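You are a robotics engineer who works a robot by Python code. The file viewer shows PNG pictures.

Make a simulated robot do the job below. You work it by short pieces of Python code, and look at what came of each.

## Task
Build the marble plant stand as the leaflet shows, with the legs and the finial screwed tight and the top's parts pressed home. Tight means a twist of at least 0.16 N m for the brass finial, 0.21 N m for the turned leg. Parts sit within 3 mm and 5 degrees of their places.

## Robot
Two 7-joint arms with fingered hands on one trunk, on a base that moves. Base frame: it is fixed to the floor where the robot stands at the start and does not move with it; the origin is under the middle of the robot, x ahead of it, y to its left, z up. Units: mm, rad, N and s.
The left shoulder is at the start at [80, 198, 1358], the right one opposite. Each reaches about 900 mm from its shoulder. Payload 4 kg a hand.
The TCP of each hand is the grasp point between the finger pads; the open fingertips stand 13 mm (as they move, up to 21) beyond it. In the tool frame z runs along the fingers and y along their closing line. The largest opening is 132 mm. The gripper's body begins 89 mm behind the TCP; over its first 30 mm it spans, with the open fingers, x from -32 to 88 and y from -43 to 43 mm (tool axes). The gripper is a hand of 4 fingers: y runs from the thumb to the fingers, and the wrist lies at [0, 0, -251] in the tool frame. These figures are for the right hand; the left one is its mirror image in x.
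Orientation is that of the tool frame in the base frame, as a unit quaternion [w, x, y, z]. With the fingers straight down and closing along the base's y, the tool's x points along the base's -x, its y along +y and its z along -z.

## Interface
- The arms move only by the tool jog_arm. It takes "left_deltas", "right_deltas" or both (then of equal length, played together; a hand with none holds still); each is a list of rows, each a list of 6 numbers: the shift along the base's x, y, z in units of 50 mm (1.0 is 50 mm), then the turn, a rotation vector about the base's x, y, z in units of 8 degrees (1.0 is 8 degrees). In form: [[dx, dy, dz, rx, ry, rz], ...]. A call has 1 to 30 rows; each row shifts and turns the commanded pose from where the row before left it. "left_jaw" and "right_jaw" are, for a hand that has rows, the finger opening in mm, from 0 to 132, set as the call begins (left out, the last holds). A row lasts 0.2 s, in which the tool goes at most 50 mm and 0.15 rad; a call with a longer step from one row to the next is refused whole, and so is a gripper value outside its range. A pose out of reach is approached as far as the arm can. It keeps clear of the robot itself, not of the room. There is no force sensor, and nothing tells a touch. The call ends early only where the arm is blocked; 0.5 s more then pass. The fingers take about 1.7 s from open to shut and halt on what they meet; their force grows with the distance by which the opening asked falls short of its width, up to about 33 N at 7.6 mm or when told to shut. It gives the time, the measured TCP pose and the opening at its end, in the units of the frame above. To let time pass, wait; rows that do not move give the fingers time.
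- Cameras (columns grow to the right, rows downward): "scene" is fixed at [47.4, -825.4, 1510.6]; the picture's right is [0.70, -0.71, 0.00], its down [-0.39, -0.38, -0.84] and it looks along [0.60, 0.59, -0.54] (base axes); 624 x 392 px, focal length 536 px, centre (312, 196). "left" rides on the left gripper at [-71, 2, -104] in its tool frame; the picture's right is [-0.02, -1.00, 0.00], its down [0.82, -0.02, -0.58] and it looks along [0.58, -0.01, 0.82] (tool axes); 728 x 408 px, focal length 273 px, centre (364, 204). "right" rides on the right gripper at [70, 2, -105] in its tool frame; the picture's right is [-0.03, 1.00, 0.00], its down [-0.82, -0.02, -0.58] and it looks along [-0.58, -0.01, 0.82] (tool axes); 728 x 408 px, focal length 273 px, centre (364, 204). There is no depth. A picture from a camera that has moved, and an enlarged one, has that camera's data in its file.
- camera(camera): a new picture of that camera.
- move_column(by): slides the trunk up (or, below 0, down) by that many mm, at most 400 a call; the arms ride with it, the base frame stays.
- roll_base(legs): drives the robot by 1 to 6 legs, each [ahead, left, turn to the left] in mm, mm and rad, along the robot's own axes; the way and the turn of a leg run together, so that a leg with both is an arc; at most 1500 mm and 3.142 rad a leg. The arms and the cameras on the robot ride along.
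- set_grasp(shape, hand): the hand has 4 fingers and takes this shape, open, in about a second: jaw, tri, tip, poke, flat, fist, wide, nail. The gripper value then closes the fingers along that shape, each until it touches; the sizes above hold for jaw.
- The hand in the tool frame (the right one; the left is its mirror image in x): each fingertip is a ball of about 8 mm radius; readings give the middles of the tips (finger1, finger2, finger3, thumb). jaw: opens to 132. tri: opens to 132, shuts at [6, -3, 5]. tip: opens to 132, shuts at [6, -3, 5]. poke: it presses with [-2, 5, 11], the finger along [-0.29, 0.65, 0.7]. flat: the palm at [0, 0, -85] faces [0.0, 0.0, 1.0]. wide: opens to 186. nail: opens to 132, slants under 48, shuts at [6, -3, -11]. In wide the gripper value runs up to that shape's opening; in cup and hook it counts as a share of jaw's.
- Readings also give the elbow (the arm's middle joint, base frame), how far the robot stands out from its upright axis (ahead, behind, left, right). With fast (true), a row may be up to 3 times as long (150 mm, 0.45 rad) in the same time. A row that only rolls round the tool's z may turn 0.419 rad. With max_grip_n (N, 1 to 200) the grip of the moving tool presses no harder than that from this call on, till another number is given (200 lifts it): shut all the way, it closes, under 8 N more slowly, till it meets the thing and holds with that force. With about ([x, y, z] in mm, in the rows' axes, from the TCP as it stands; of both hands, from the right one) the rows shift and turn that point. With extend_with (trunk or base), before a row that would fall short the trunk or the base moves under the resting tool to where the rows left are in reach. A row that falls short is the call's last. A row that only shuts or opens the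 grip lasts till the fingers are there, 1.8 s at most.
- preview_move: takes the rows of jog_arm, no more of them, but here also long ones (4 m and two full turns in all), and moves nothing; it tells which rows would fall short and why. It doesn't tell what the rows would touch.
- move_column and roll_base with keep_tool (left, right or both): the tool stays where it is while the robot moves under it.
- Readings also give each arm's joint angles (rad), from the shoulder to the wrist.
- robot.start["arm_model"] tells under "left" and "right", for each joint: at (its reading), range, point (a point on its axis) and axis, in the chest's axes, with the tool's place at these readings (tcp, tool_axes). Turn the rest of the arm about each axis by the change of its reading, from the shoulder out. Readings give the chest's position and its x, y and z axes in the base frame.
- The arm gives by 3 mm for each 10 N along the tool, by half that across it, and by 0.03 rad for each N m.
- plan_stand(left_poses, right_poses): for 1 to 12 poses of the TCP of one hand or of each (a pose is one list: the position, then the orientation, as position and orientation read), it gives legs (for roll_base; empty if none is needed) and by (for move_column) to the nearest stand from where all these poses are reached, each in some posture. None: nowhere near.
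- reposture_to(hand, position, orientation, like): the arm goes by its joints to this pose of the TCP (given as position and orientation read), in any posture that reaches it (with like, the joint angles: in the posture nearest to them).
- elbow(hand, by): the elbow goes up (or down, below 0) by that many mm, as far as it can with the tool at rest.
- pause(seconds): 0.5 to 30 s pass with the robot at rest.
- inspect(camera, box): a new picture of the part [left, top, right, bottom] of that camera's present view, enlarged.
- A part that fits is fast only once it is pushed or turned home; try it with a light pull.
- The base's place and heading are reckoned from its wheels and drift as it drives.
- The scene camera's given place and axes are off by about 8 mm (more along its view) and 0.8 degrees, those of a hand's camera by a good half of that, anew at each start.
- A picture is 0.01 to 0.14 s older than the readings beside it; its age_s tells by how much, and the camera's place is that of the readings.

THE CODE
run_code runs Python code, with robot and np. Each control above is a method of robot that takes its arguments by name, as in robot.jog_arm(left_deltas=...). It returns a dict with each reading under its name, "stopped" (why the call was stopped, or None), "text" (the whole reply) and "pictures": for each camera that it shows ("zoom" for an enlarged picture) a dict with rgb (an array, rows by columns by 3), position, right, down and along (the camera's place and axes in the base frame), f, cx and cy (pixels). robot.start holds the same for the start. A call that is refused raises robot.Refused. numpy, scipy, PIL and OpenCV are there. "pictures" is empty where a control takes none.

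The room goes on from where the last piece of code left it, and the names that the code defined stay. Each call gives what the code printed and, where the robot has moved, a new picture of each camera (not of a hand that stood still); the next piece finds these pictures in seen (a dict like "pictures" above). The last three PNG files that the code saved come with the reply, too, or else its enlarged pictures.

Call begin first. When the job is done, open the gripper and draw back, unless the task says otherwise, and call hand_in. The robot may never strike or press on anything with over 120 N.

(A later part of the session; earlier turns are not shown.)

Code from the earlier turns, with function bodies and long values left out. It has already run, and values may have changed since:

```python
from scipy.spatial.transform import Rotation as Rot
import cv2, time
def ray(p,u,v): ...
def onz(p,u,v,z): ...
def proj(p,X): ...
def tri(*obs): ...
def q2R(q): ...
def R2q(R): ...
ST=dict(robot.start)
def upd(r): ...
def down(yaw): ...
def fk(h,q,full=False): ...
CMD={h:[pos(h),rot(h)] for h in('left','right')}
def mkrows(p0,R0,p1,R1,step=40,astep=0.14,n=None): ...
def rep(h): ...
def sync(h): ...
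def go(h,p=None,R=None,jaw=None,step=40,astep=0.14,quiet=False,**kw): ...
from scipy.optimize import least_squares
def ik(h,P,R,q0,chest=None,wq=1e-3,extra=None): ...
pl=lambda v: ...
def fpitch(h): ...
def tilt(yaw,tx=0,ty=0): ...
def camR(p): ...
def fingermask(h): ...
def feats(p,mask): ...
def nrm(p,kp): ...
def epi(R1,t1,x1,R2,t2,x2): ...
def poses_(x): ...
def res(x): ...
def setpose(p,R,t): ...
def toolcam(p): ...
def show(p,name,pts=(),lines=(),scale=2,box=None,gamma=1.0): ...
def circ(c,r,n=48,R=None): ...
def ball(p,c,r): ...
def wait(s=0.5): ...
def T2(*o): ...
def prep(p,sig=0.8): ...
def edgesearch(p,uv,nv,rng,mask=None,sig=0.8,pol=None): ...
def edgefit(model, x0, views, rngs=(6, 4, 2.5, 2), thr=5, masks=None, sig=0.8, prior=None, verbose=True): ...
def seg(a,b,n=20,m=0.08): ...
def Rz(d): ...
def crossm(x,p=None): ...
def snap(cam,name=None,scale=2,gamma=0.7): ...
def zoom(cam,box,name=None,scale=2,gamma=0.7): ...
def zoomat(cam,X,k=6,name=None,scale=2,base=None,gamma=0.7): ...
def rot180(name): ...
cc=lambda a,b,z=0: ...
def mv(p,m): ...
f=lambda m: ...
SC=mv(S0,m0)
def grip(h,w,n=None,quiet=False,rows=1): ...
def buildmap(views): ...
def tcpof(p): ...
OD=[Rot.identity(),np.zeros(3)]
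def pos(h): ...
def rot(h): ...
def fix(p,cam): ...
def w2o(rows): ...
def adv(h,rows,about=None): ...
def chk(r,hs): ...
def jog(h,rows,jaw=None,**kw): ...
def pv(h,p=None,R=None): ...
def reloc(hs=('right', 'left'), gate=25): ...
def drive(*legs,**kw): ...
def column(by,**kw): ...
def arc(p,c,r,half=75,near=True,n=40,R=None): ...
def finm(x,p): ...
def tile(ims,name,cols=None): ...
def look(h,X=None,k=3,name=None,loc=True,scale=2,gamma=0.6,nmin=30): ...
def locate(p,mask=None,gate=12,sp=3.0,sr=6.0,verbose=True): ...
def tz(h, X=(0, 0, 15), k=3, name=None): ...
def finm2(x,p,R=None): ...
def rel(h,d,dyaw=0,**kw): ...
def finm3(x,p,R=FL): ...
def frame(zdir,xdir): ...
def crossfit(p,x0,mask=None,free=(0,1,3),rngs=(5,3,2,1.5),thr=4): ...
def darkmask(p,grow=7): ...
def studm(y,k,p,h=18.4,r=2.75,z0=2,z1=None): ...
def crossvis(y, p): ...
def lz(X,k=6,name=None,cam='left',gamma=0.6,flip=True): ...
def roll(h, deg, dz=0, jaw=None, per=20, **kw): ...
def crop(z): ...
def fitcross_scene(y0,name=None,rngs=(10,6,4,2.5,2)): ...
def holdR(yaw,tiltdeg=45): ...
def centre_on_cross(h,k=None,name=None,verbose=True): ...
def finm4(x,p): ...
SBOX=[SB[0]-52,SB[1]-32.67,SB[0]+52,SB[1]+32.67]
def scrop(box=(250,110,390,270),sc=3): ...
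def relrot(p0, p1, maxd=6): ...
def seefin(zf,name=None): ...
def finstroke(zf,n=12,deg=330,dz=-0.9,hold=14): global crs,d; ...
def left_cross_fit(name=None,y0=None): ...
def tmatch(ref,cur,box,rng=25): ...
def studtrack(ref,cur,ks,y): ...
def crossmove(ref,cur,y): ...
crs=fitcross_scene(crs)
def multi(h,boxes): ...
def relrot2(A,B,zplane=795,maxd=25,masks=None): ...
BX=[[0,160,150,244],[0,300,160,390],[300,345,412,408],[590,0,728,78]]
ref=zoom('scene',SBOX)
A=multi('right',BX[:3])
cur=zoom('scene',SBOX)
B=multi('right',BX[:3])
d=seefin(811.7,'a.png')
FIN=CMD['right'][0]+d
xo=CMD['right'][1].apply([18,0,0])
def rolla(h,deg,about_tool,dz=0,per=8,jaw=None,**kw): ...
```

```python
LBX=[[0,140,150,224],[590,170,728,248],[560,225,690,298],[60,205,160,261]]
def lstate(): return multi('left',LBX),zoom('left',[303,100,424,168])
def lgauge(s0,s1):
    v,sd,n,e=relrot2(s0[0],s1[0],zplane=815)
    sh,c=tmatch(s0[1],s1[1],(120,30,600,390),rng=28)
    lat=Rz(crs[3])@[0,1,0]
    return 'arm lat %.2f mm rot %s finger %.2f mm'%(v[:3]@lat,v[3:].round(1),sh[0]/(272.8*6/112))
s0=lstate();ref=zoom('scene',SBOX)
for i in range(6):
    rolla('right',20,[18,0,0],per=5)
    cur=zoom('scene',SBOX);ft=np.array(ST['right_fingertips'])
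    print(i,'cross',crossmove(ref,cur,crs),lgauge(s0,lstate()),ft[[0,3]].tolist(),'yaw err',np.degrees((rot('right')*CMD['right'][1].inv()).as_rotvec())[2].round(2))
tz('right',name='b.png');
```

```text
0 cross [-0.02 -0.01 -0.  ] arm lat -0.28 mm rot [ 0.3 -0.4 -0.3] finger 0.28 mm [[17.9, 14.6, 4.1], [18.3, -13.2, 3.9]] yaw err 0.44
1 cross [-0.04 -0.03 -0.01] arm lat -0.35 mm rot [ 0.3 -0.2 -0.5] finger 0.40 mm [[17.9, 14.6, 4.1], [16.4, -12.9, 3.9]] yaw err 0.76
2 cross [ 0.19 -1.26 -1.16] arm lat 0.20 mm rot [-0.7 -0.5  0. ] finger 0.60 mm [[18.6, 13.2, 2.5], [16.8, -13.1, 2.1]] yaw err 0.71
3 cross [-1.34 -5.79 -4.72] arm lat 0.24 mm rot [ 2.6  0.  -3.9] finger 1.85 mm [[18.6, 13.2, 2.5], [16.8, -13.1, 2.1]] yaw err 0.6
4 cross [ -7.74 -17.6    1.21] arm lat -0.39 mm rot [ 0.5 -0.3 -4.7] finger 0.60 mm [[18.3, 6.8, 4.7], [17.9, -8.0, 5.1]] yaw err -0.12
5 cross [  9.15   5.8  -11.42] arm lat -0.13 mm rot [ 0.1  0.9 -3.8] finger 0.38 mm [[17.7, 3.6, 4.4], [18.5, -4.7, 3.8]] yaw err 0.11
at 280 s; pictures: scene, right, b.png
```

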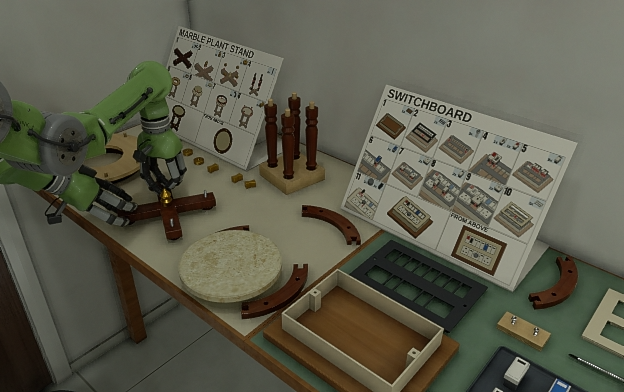

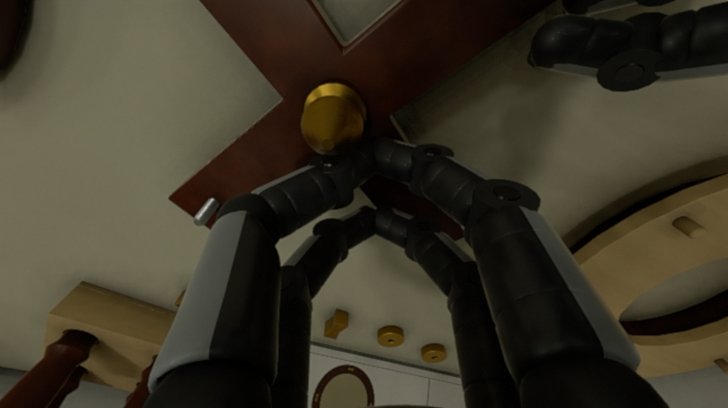

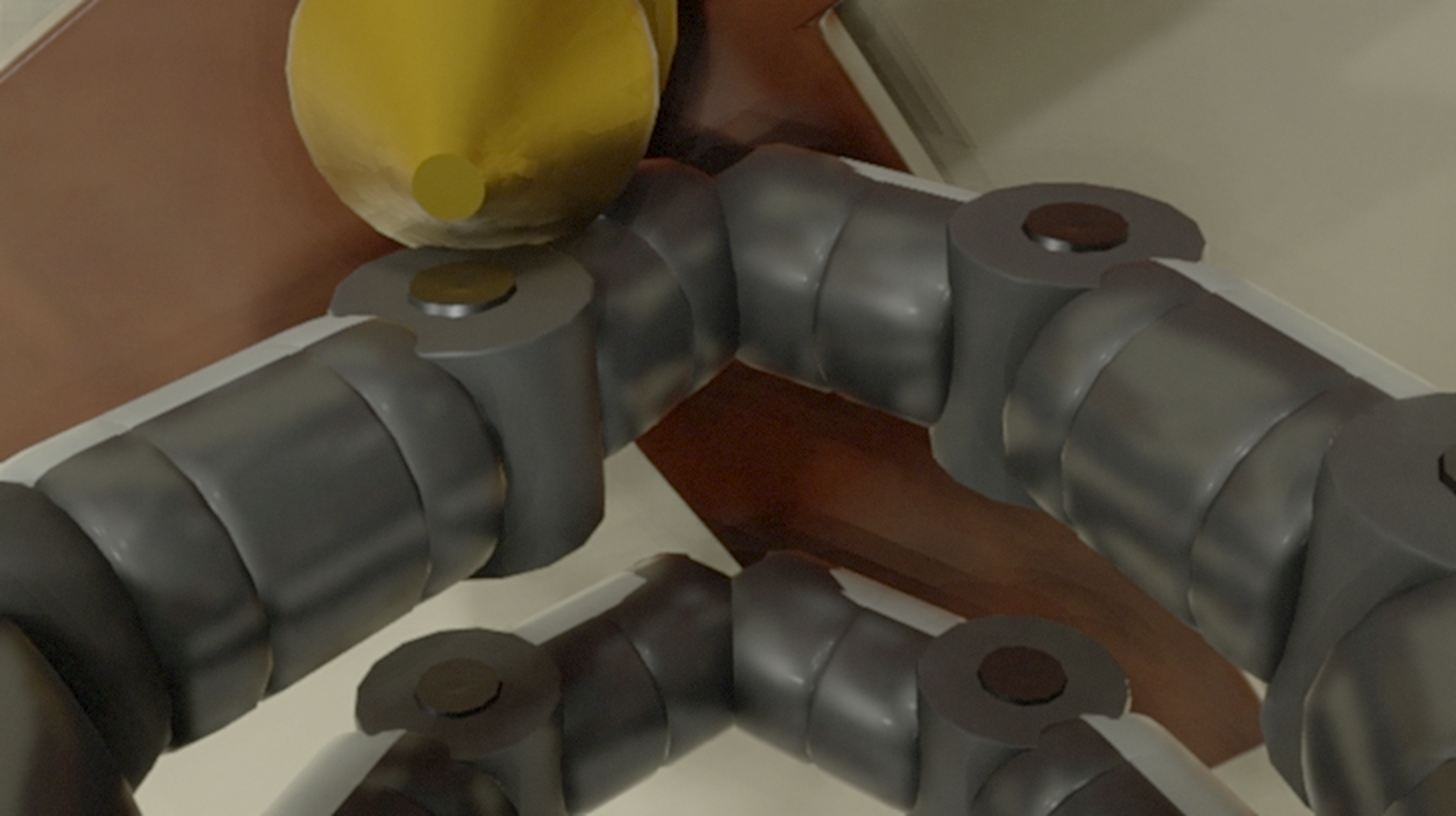

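```python
rel('right',CMD['right'][1].apply([-12,0,0]),step=4)
rel('right',[0,0,50],step=15)
grip('right',40)
grip('left',60)
p=snap('right');z=zoomat('scene',cc(0,0,0),5,'b.png',base=SC,gamma=0.6);show(p,'a.png',gamma=.6);
```

```text
right pos [576.04 150.6  832.6 ] err [-2.21 -1.1   1.04] rerr [0.16 0.28 0.25] w 0.0 q [-0.49  0.34  0.33  0.94  2.5   1.97  0.89]
right pos [576.54 151.4  882.2 ] err [-1.71 -0.3   0.64] rerr [0.19 0.17 0.25] w 0.0 q [-0.49  0.28  0.48  1.    2.37  2.2   0.76]
right w 39.5 [[18.9, 27.9, 6.0], [-18.6, 27.8, 4.6], [-18.3, -28.4, 5.7], [17.6, -28.0, 5.0]]
left w 60.3 [[-18.1, 37.4, 4.9], [17.4, 36.9, 5.6], [18.3, -37.9, 5.2], [-18.2, -37.9, 4.8]]
at 285 s; pictures: scene, right, left, b.png, a.png
```

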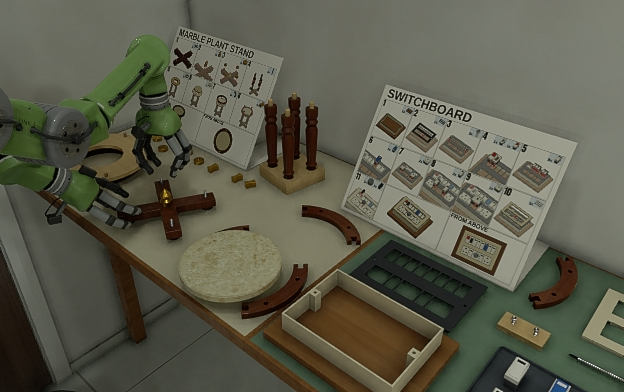

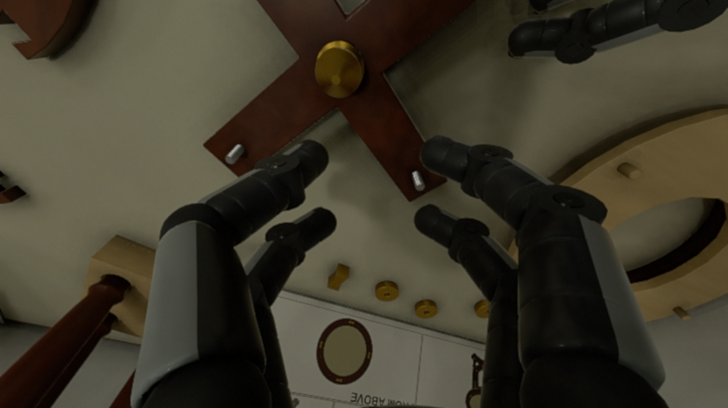

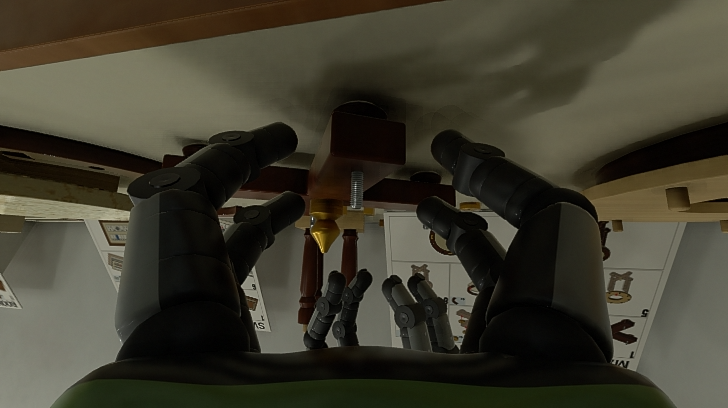

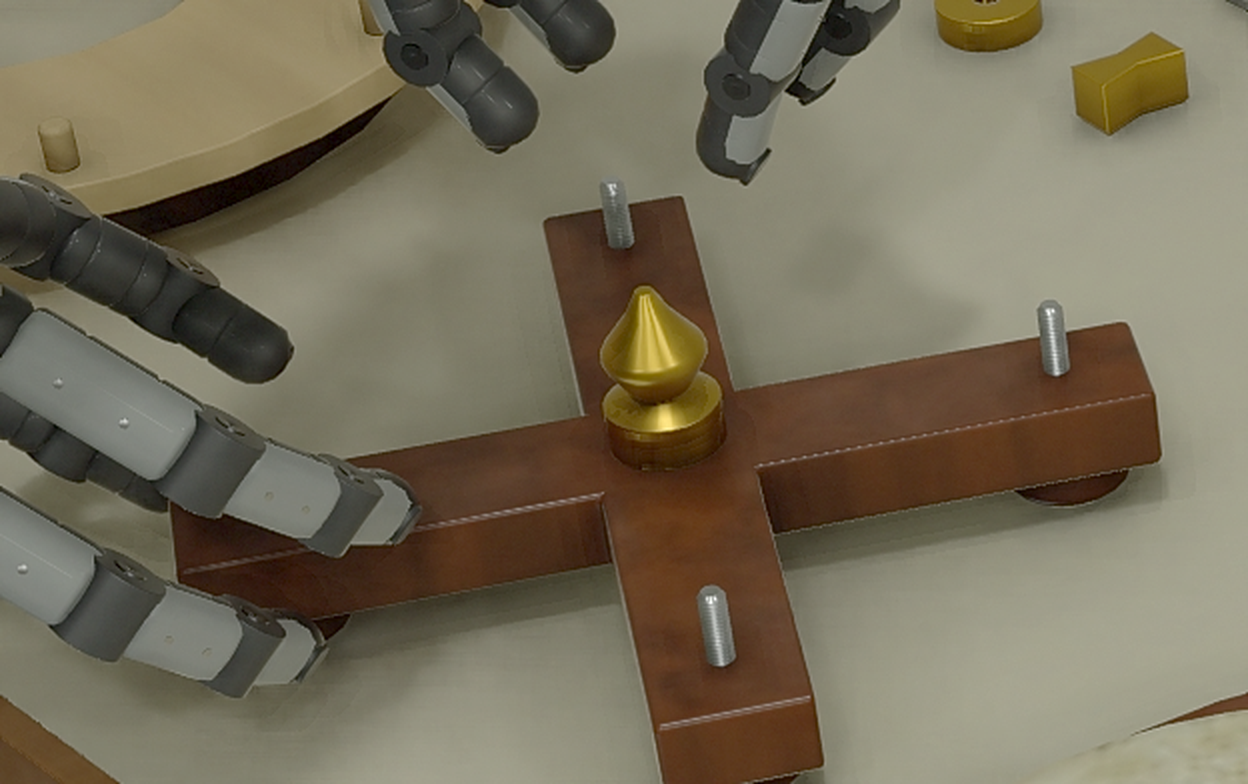

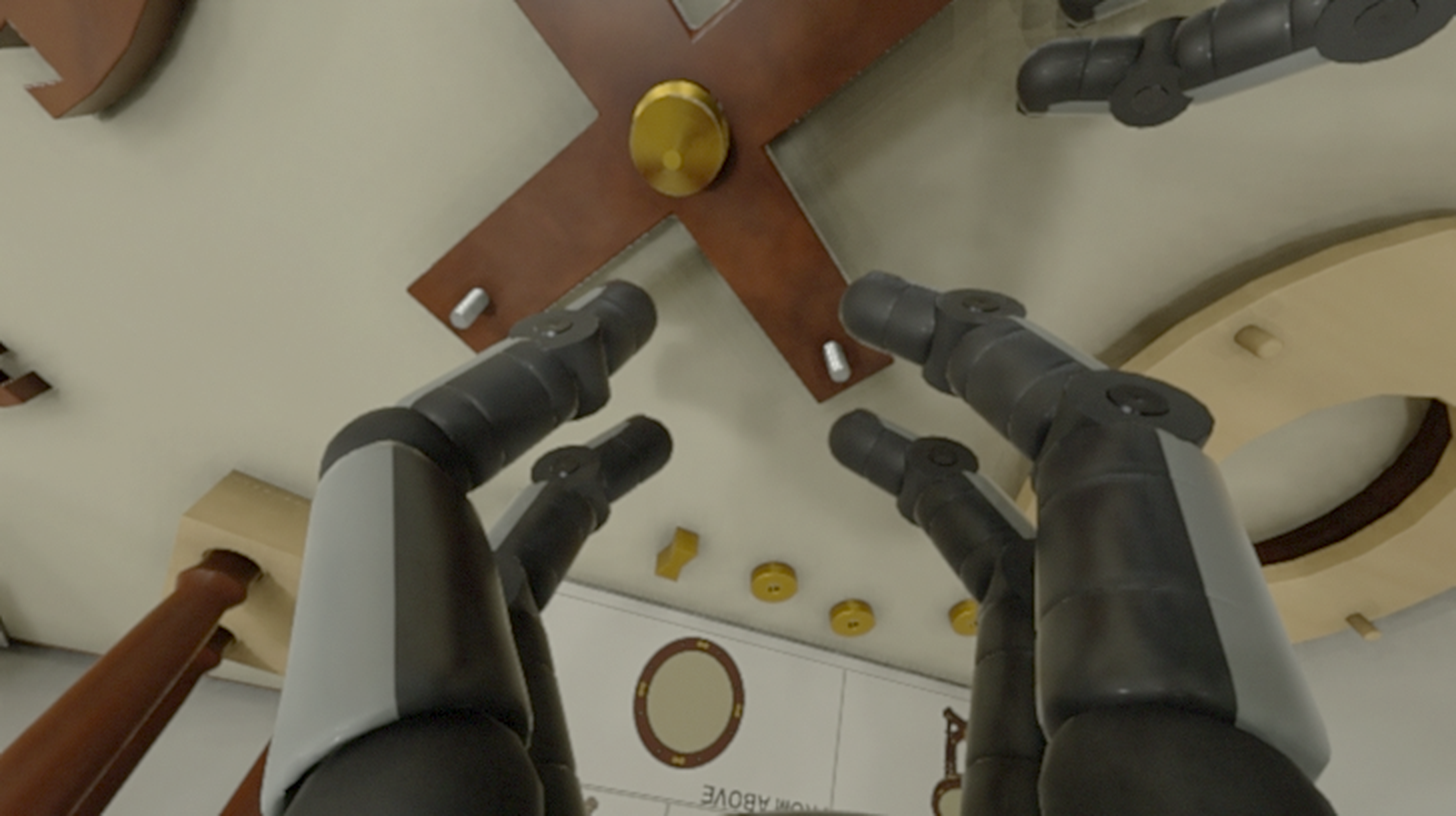

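```python
rel('left',[-45,5,35],step=15)
y=crs.copy();y[:4]=[546,119,811.5,-22]
crs=fitcross_scene(y,'a.png',rngs=(20,14,10,6,4,2.5,2))
sync('right')
go('right',cc(54,0,60),down(crs[3]),jaw=52)
dd=centre_on_cross('right',name='b.png');print(dd,dd+Rz(crs[3])@[54,0,0])
```

```text
left pos [421.14 160.36 851.7 ] err [ 0.31  1.68 -2.45] rerr [-0.06 -0.09  0.4 ] w 60.3 q [-0.87 -0.51 -0.1   2.22  2.26  1.2   2.08]
fit [543.97 113.39 -25.72] n 141 med 0.26
right pos [594.01  89.5  870.9 ] err [ 1.39 -0.45 -0.6 ] rerr [-0.06  0.25 -0.53] w 51.4 q [-0.36  0.27  0.42  1.12  2.31  2.29  1.56]
fit [545.55 113.21 812.73 -25.89] n 154 med 0.24
[-49.17  24.36 -57.11] [ -0.52   0.92 -57.11]
at 288 s; pictures: scene, right, left, a.png, b.png
```

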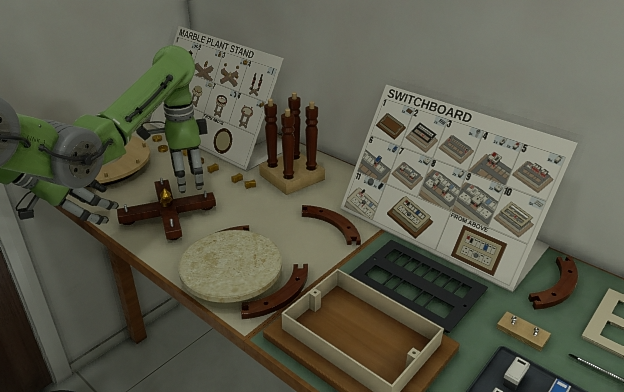

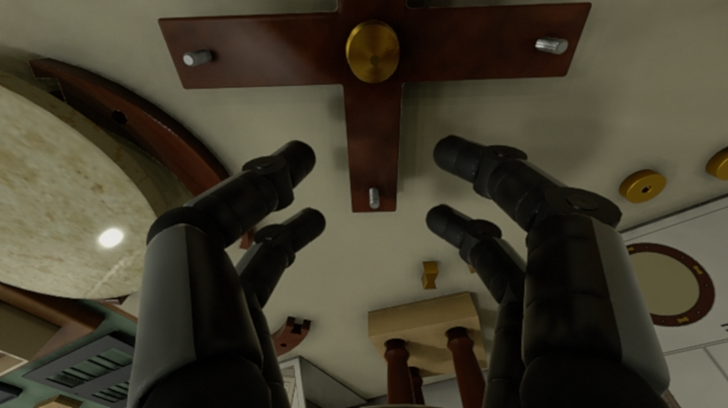

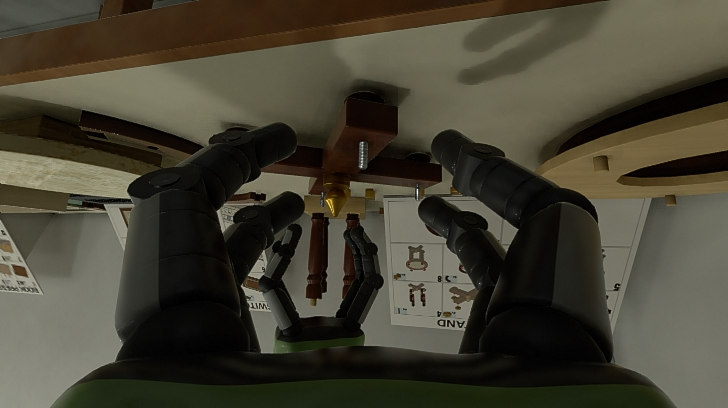

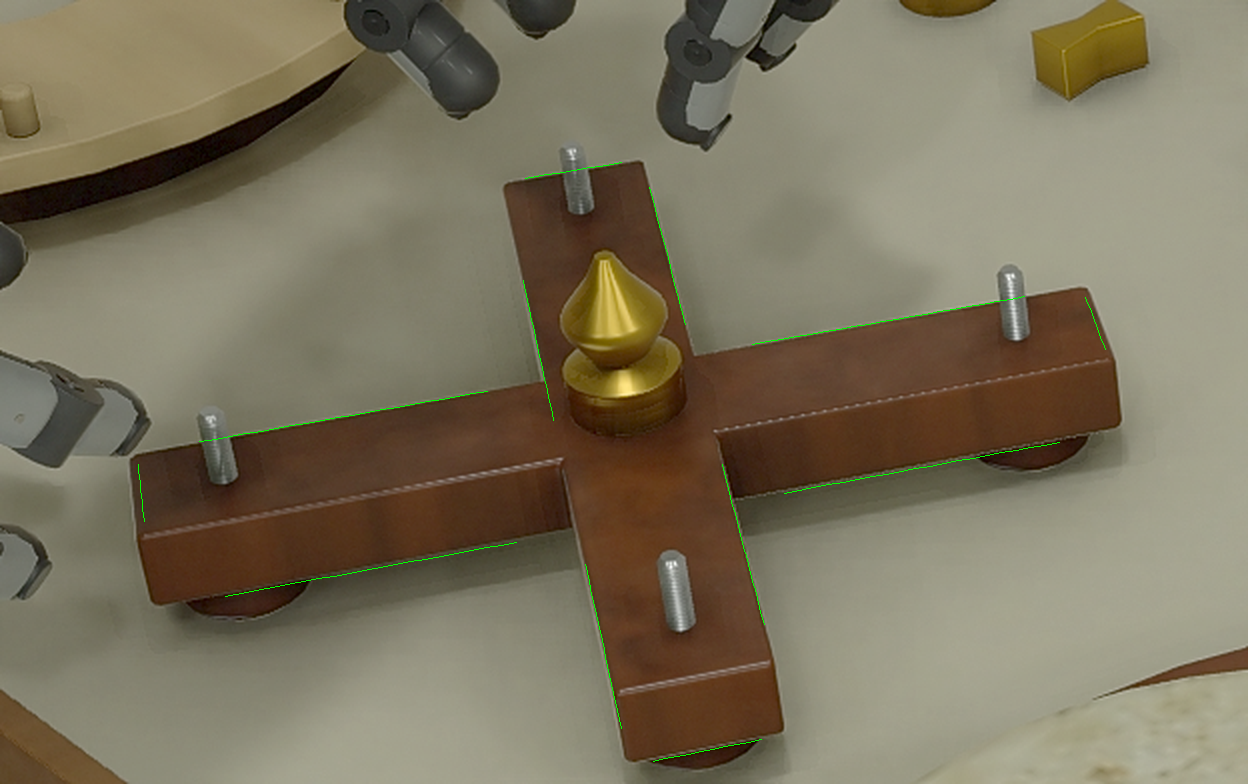

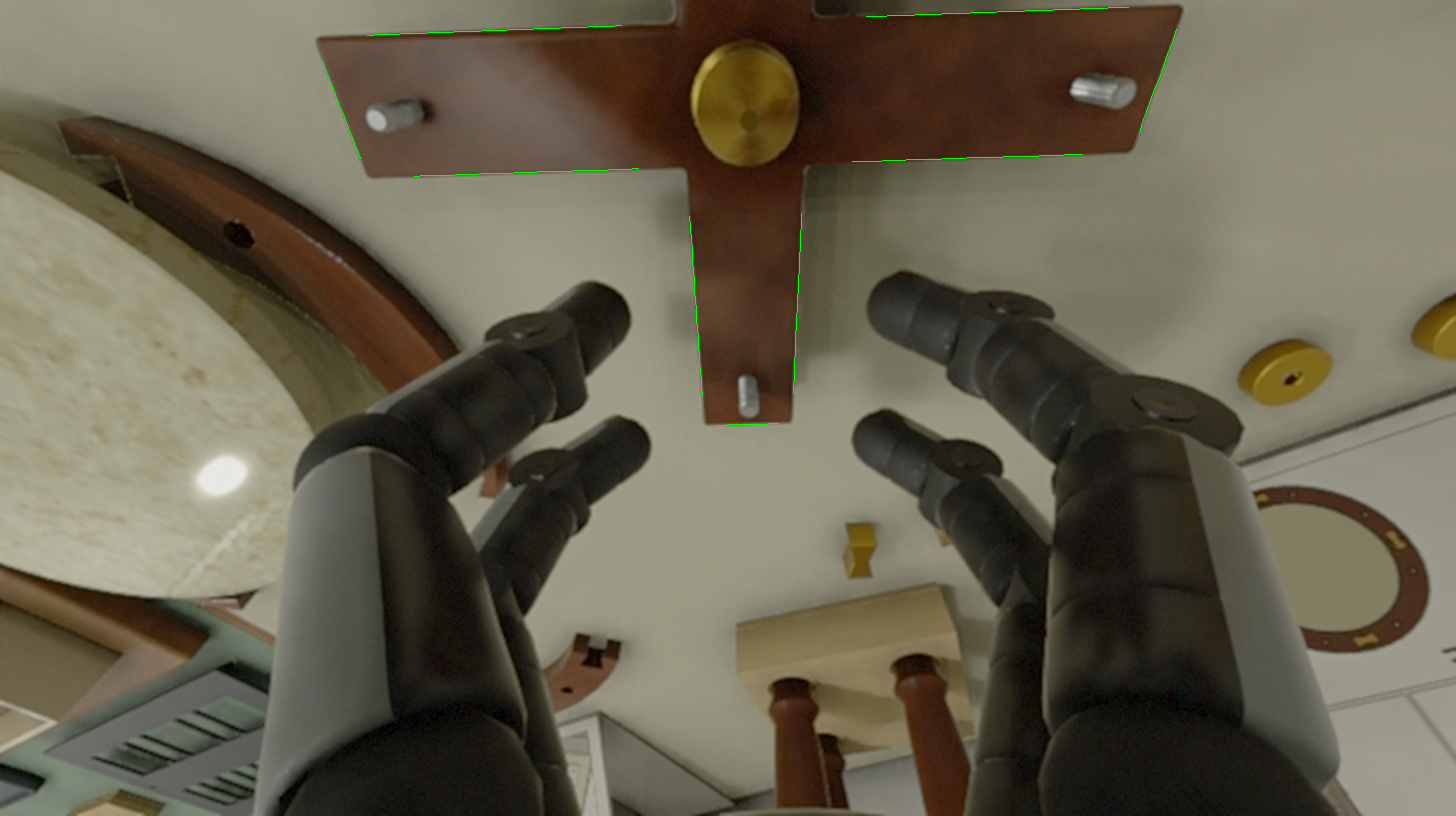

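```python
rel('right',[-0.5,0.9,-64],step=15)
grip('right',24,n=200);wait();print(ST['right_fingertips'])
rel('right',[0,0,4],step=2)
p0=CMD['right'][0].copy();off=p0-cc(54,0,0)
tgt=np.array([552,140,811.5])+Rz(2.5)@[54,0,0]+off
go('right',tgt,down(2.5),step=6,astep=0.05)
rel('right',[0,0,-4],step=2)
grip('right',52)
rel('right',[0,0,60],step=15)
y=crs.copy();y[:4]=[552,140,811.5,2.5]
crs=fitcross_scene(y,'a.png')
```

```text
right pos [592.32  91.2  808.  ] err [0.19 0.35 0.5 ] rerr [-0.04  0.36 -0.17] w 51.4 q [-0.37  0.33  0.26  1.05  2.47  2.02  1.72]
right w 31.0 [[17.5, 21.1, 3.8], [-18.3, 21.1, 3.5], [-17.7, -22.4, 4.0], [17.8, -21.7, 4.8]]
[[17.5, 21.1, 3.8], [-18.3, 21.1, 3.5], [-17.7, -22.4, 4.0], [17.8, -21.7, 4.8]]
right pos [594.72  91.   812.6 ] err [2.59 0.15 1.1 ] rerr [-0.11  0.03 -0.17] w 31.0 q [-0.37  0.32  0.27  1.06  2.46  2.03  1.72]
right pos [607.13 143.19 810.9 ] err [ 1.68 -0.06 -0.6 ] rerr [-0.23 -0.12 -0.23] w 31.0 q [-0.46  0.47  0.22  0.9   2.52  1.92  1.37]
right pos [606.03 143.39 805.3 ] err [ 0.58  0.14 -2.2 ] rerr [-0.    0.11 -0.34] w 31.0 q [-0.46  0.48  0.2   0.88  2.53  1.9   1.38]
right w 52.7 [[18.0, 34.2, 4.3], [-18.3, 34.3, 4.7], [-18.3, -32.8, 5.0], [18.8, -34.5, 4.8]]
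right pos [606.03 144.19 866.9 ] err [ 0.58  0.94 -0.6 ] rerr [-0.    0.11 -0.34] w 53.1 q [-0.46  0.41  0.35  0.97  2.38  2.17  1.23]
fit [552.52 141.28   2.69] n 167 med 0.36
at 299 s; pictures: scene, right, a.png
```

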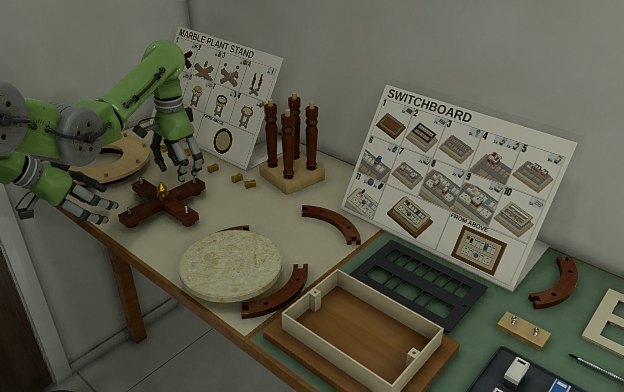

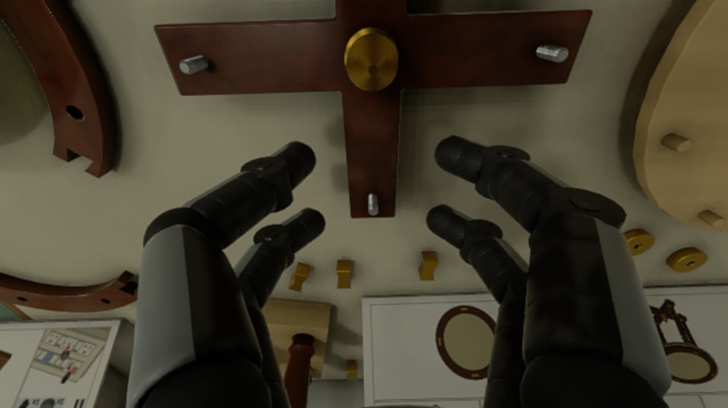

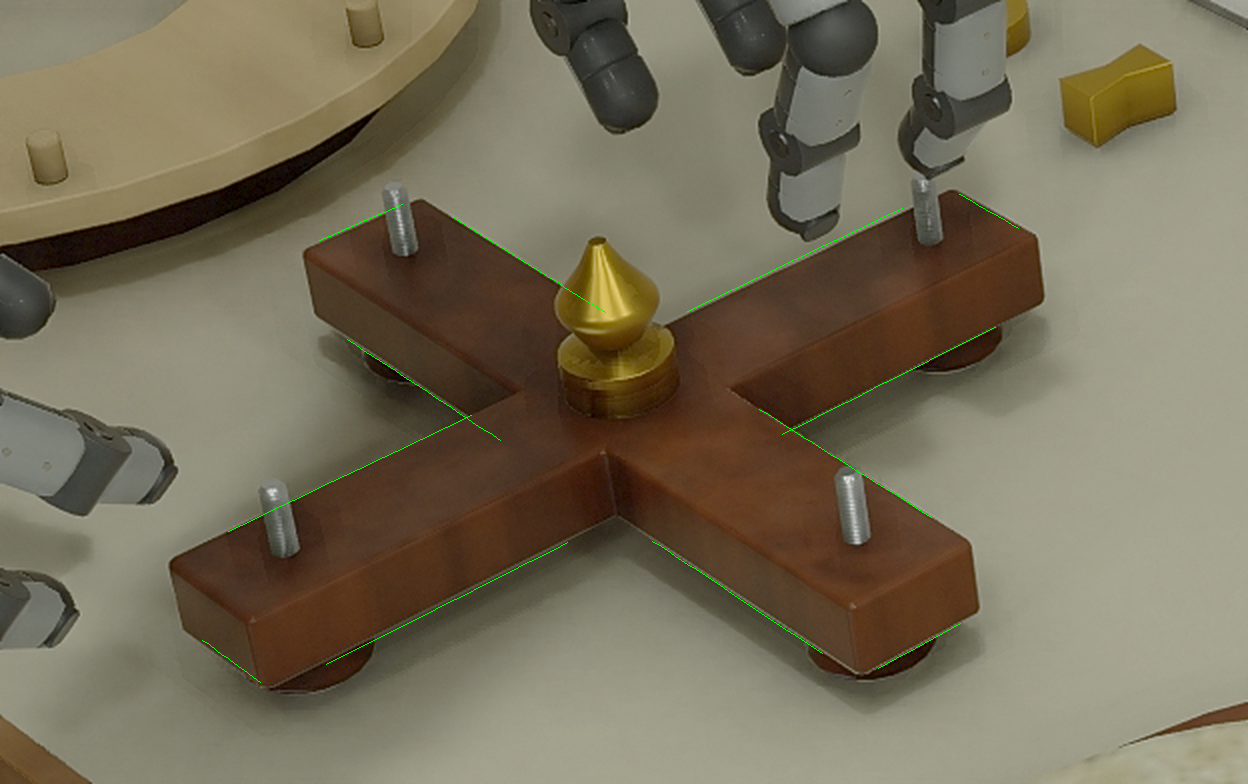

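```python
def left_hold():
    RH=holdR(crs[3]);sync('left');P=cc(-94,0,-10)-RH.apply([-18,0,5])
    go('left',P+[-25,0,25],RH,step=15,jaw=60,quiet=True);go('left',P,RH,step=8,quiet=True)
    e=left_cross_fit();rel('left',Rz(crs[3])@(np.array([-94,0,-10])-e),quiet=True)
    grip('left',26,n=200);wait()
go('right',cc(0,0,70),down(100),jaw=40)
left_hold()
crs=fitcross_scene(crs)
go('right',cc(0,0,24),down(100),step=10)
d=seefin(811.7,'a.png');print(d)
FIN=CMD['right'][0]+d
go('right',FIN-CMD['right'][1].apply([18,0,0])+[0,0,14.7],None,step=4)
grip('right',0,n=200);wait();print(ST['right_fingertips'],ST['right_width']);rep('right')
tz('right',name='b.png');
```

```text
right pos [553.43 141.21 880.5 ] err [ 0.91 -0.07 -1.  ] rerr [ 0.01 -0.16 -0.36] w 40.0 q [-0.5   0.1   0.71  1.    2.32  2.28 -0.49]
fit [552.48 141.98 811.64   2.52] n 136 med 0.28
left w 26.0 [[-18.4, 21.7, 5.1], [18.2, 7.1, 0.3], [17.6, -6.9, -0.3], [-17.9, -22.5, 4.5]]
fit [552.98 141.03   2.23] n 138 med 0.34
right pos [552.83 140.71 835.  ] err [-0.15 -0.32 -0.5 ] rerr [-0.07 -0.09 -0.36] w 40.0 q [-0.5   0.14  0.58  0.99  2.42  2.1  -0.39]
fit [553.19 140.43] n 98 med 0.51
[  1.34   1.31 -23.8 ]
right pos [549.54 161.01 827.2 ] err [-1.65  0.94  0.8 ] rerr [-0.07 -0.09 -0.36] w 40.0 q [-0.54  0.19  0.53  0.95  2.45  2.05 -0.32]
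right w 18.9 [[18.3, 20.0, 5.8], [-18.0, 12.3, 4.4], [-18.4, -14.3, 5.2], [19.3, -21.0, 5.3]]
[[18.1, 18.7, 4.6], [-18.1, 6.2, 5.4], [-18.6, -6.4, 6.0], [19.0, -20.4, 5.2]] 14.2
right pos [549.74 160.91 827.5 ] err [-1.45  0.84  1.1 ] rerr [ 0.01 -0.16 -0.36] w 14.2 q [-0.54  0.19  0.53  0.96  2.45  2.05 -0.32]
at 312 s; pictures: scene, right, left, a.png, b.png
```

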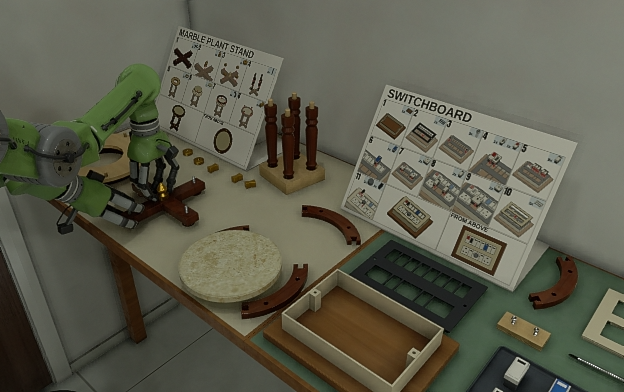

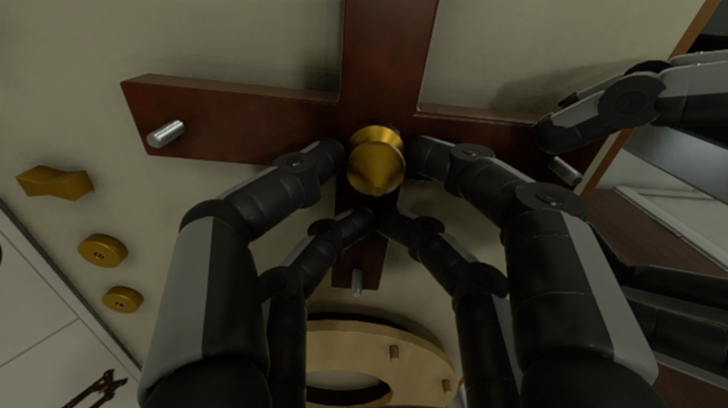

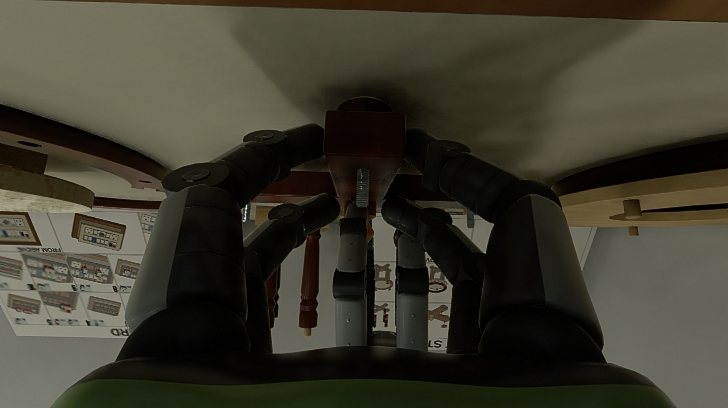

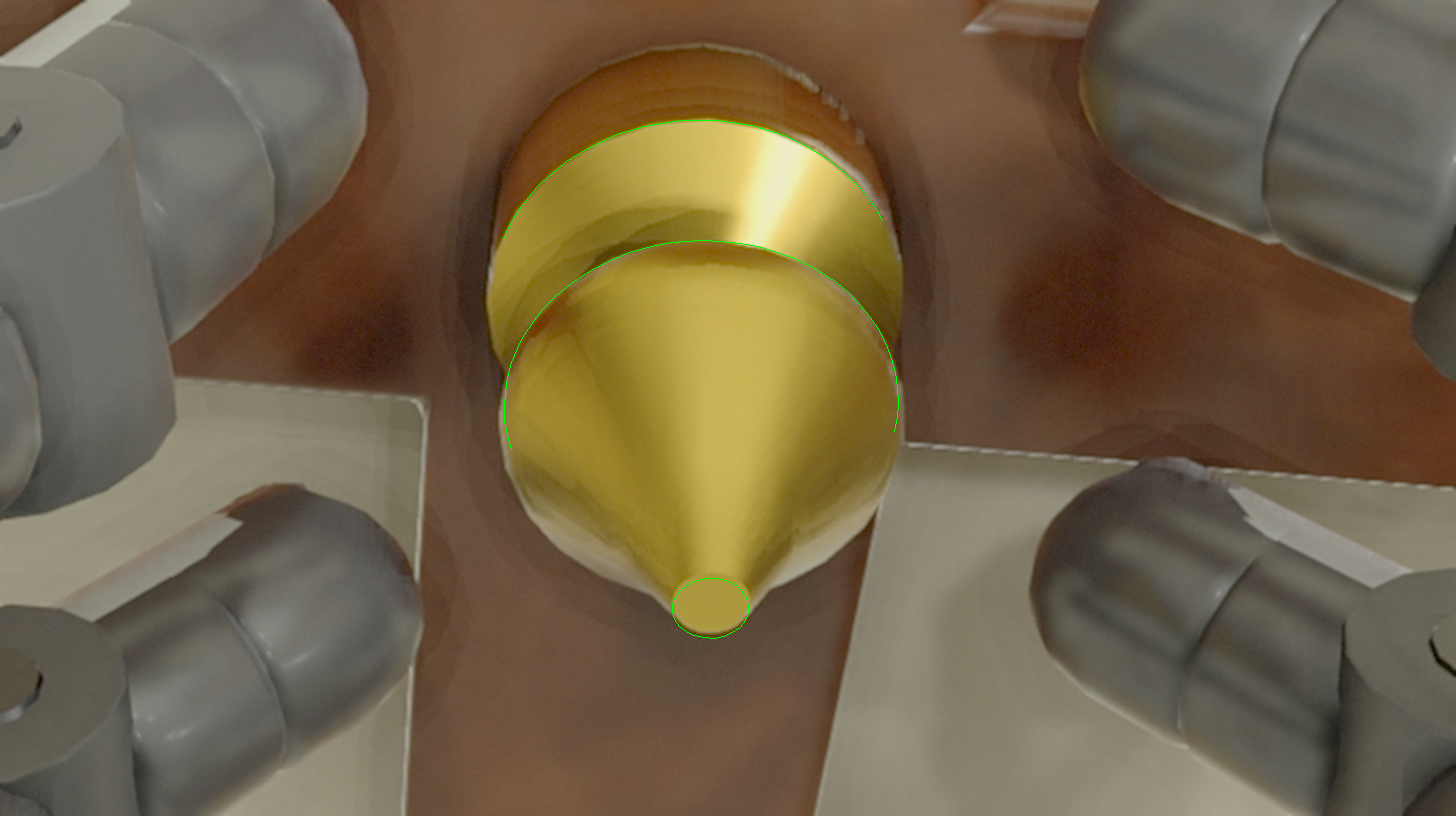

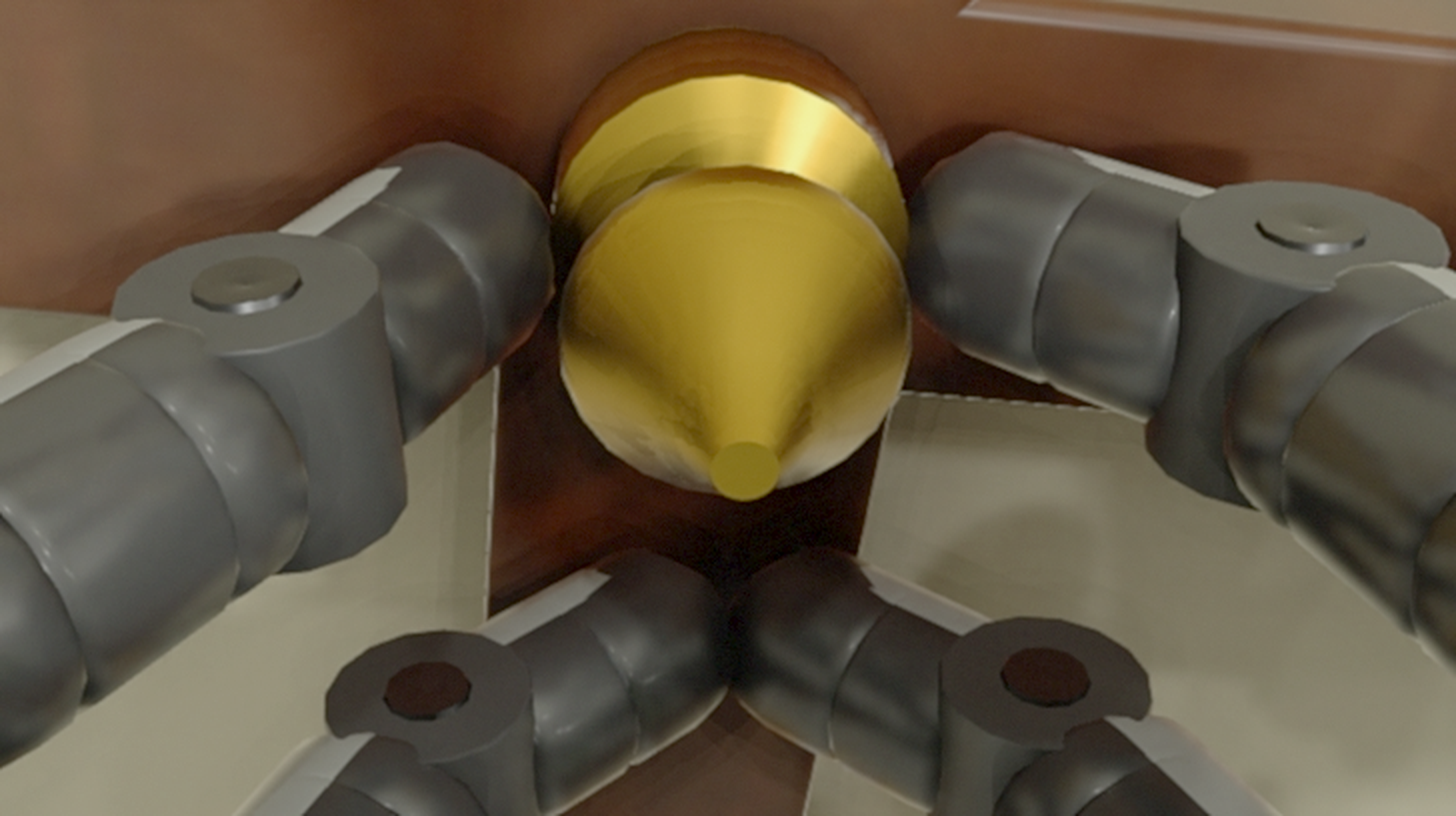

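```python
wait(1);print(ST['right_fingertips'],ST['right_width'])
def yawerr(h): return np.degrees((rot(h)*CMD[h][1].inv()).as_rotvec())[2].round(2)
LBX=[[0,205,140,283],[590,170,728,248],[40,260,120,345]]
s0=lstate();ref=zoom('scene',SBOX);print('base',yawerr('right'))
for i in range(3):
    rolla('right',8,[18,0,0],per=3)
    cur=zoom('scene',SBOX);ft=np.array(ST['right_fingertips'])
    print(i,'cross',crossmove(ref,cur,crs),lgauge(s0,lstate()),ft[[0,3]].tolist(),'yaw err',yawerr('right'))
BX=[[0,140,130,213],[10,230,140,303],[310,335,440,408],[0,335,130,408]]
A=multi('right',BX)
grip('right',36)
B=multi('right',BX);print(relrot2(A,B),yawerr('right'))
print('cross',crossmove(ref,zoom('scene',SBOX),crs),lgauge(s0,lstate()))
tile([show(p,None,scale=1,gamma=.6) for p in A],'a.png',2)
```

```text
[[17.8, 15.9, 3.7], [-19.0, 3.4, 4.1], [-18.1, -5.1, 3.3], [17.5, -17.8, 4.0]] 14.9
base -0.36
0 cross [-0.26 -1.21 -2.39] arm lat 0.24 mm rot [2.7 0.1 0.3] finger 1.92 mm [[17.8, 17.7, 4.4], [18.1, -17.2, 3.9]] yaw err 0.09
1 cross [ 0.41 -0.52 -2.82] arm lat -0.28 mm rot [ 4.  -0.8 -0.1] finger 1.92 mm [[17.8, 17.7, 4.4], [18.1, -17.2, 3.9]] yaw err 0.14
2 cross [-0.75 -5.51 -4.18] arm lat -1.00 mm rot [ 0.8  1.3 -0.4] finger 1.25 mm [[17.7, 14.8, 3.8], [18.2, -15.3, 3.6]] yaw err -0.15
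right w 36.7 [[18.2, 26.4, 4.7], [-19.0, 25.8, 5.4], [-18.2, -25.9, 3.9], [17.9, -26.5, 5.7]]
(array([-0.43, -0.11,  0.51,  0.34,  0.06, -5.66]), array([0.04, 0.02, 0.04, 0.12, 0.08, 0.1 ]), 47, np.float64(0.2865727019907638)) -0.4
cross [-1.44 -6.5  -4.17] arm lat -0.62 mm rot [0.7 0.1 0.5] finger 0.79 mm
at 318 s; pictures: scene, right, a.png
```

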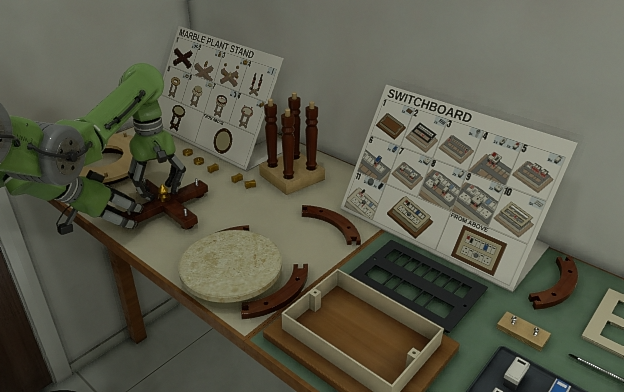

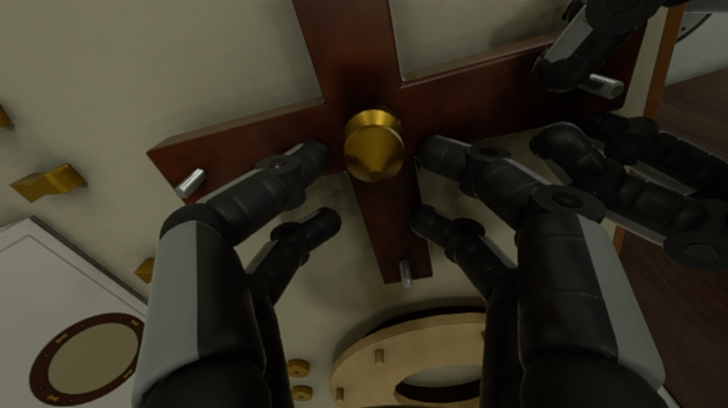

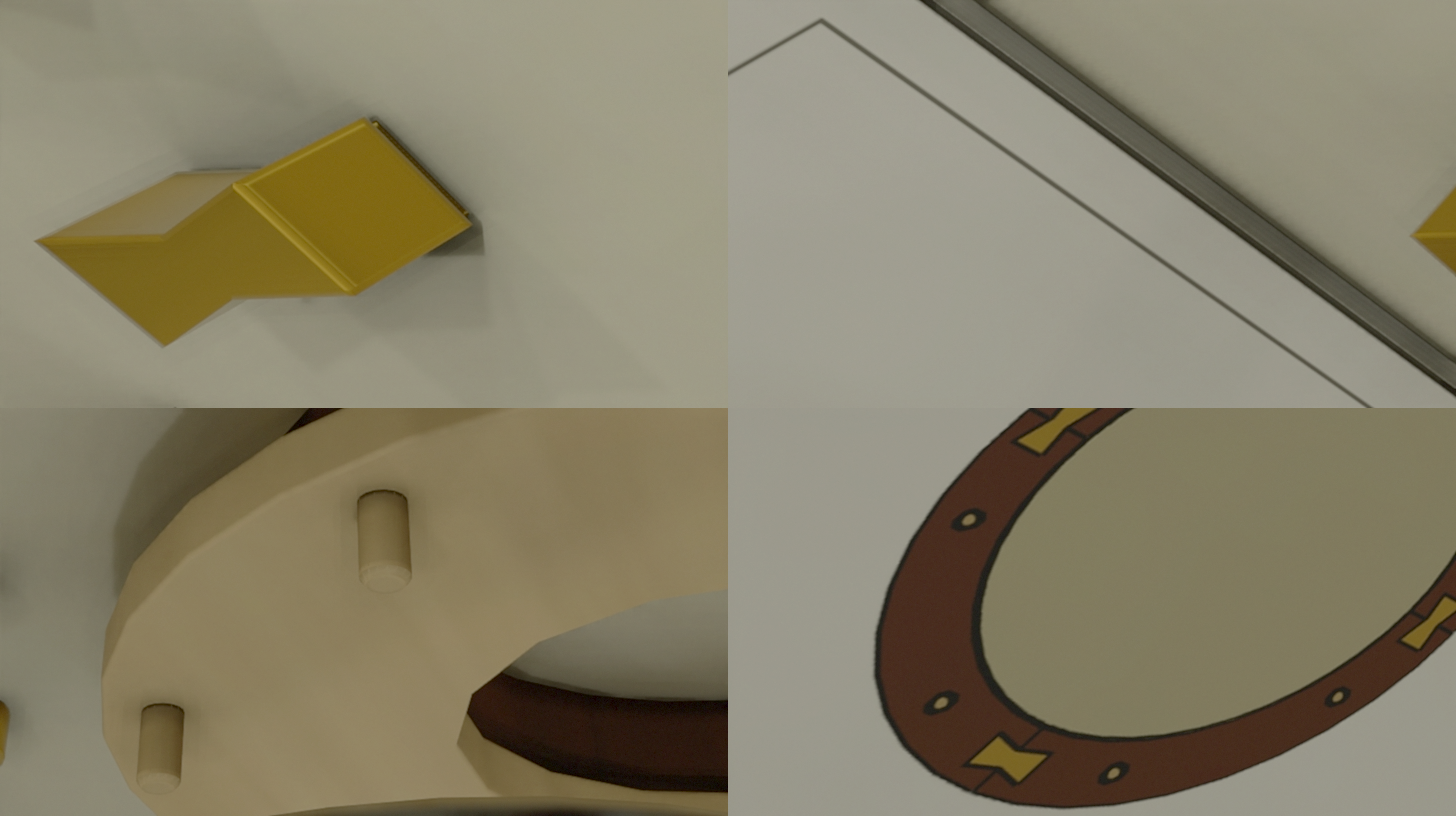

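```python
grip('left',64)
rel('right',[0,0,70],step=15)
rel('left',[-30,0,35],step=15)
go('right',[500,-100,940],down(20),jaw=132)
go('left',[460,300,930],down(179),jaw=132)
y=crs.copy();y[:4]=[551.5,134.5,811.5,-2];crs=fitcross_scene(y,'a.png')
drive([90,0,0]);reloc()
```

```text
left w 62.7 [[-18.1, 40.3, 4.9], [17.9, 39.6, 4.6], [18.2, -38.8, 5.3], [-18.0, -39.7, 4.5]]
right pos [557.64 158.81 895.5 ] err [-1.04 -1.   -0.9 ] rerr [-0.04 -0.32 -0.4 ] w 36.3 q [-0.53  0.17  0.67  1.01  2.28  2.33 -0.08]
left pos [438.33 139.15 853.8 ] err [1.6  1.54 1.28] rerr [ 0.03  0.18 -0.09] w 63.1 q [-0.99 -0.35 -0.05  2.11  2.01  1.55  2.19]
right pos [ 501.25 -103.37  938.6 ] err [ 1.25 -3.37 -1.4 ] rerr [-0.    0.   -0.32] w 131.5 q [ 0.05 -0.44  1.16  1.27  2.05  2.64  0.09]
left pos [462.59 299.34 931.9 ] err [ 2.59 -0.66  1.9 ] rerr [ 0.12  0.23 -0.17] w 131.7 q [-0.04 -0.4   0.83  1.64  1.83  2.88  0.27]
fit [550.99 134.    -1.28] n 151 med 0.27
None [151.6, 113.3, -0.001] [157.5, 112.0, 1362.5] [501.0, 275.0, 275.0, 303.0]
locate [-2.51  0.59 -0.61  2.05 -2.6   1.45] inl 207 / 236
locate [-4.81 -0.47  1.38  0.23  1.28  6.01] inl 24 / 37
OD 0.19383429911657474 [-4.41 -1.48  0.  ]
at 328 s; pictures: scene, right, left, a.png
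```

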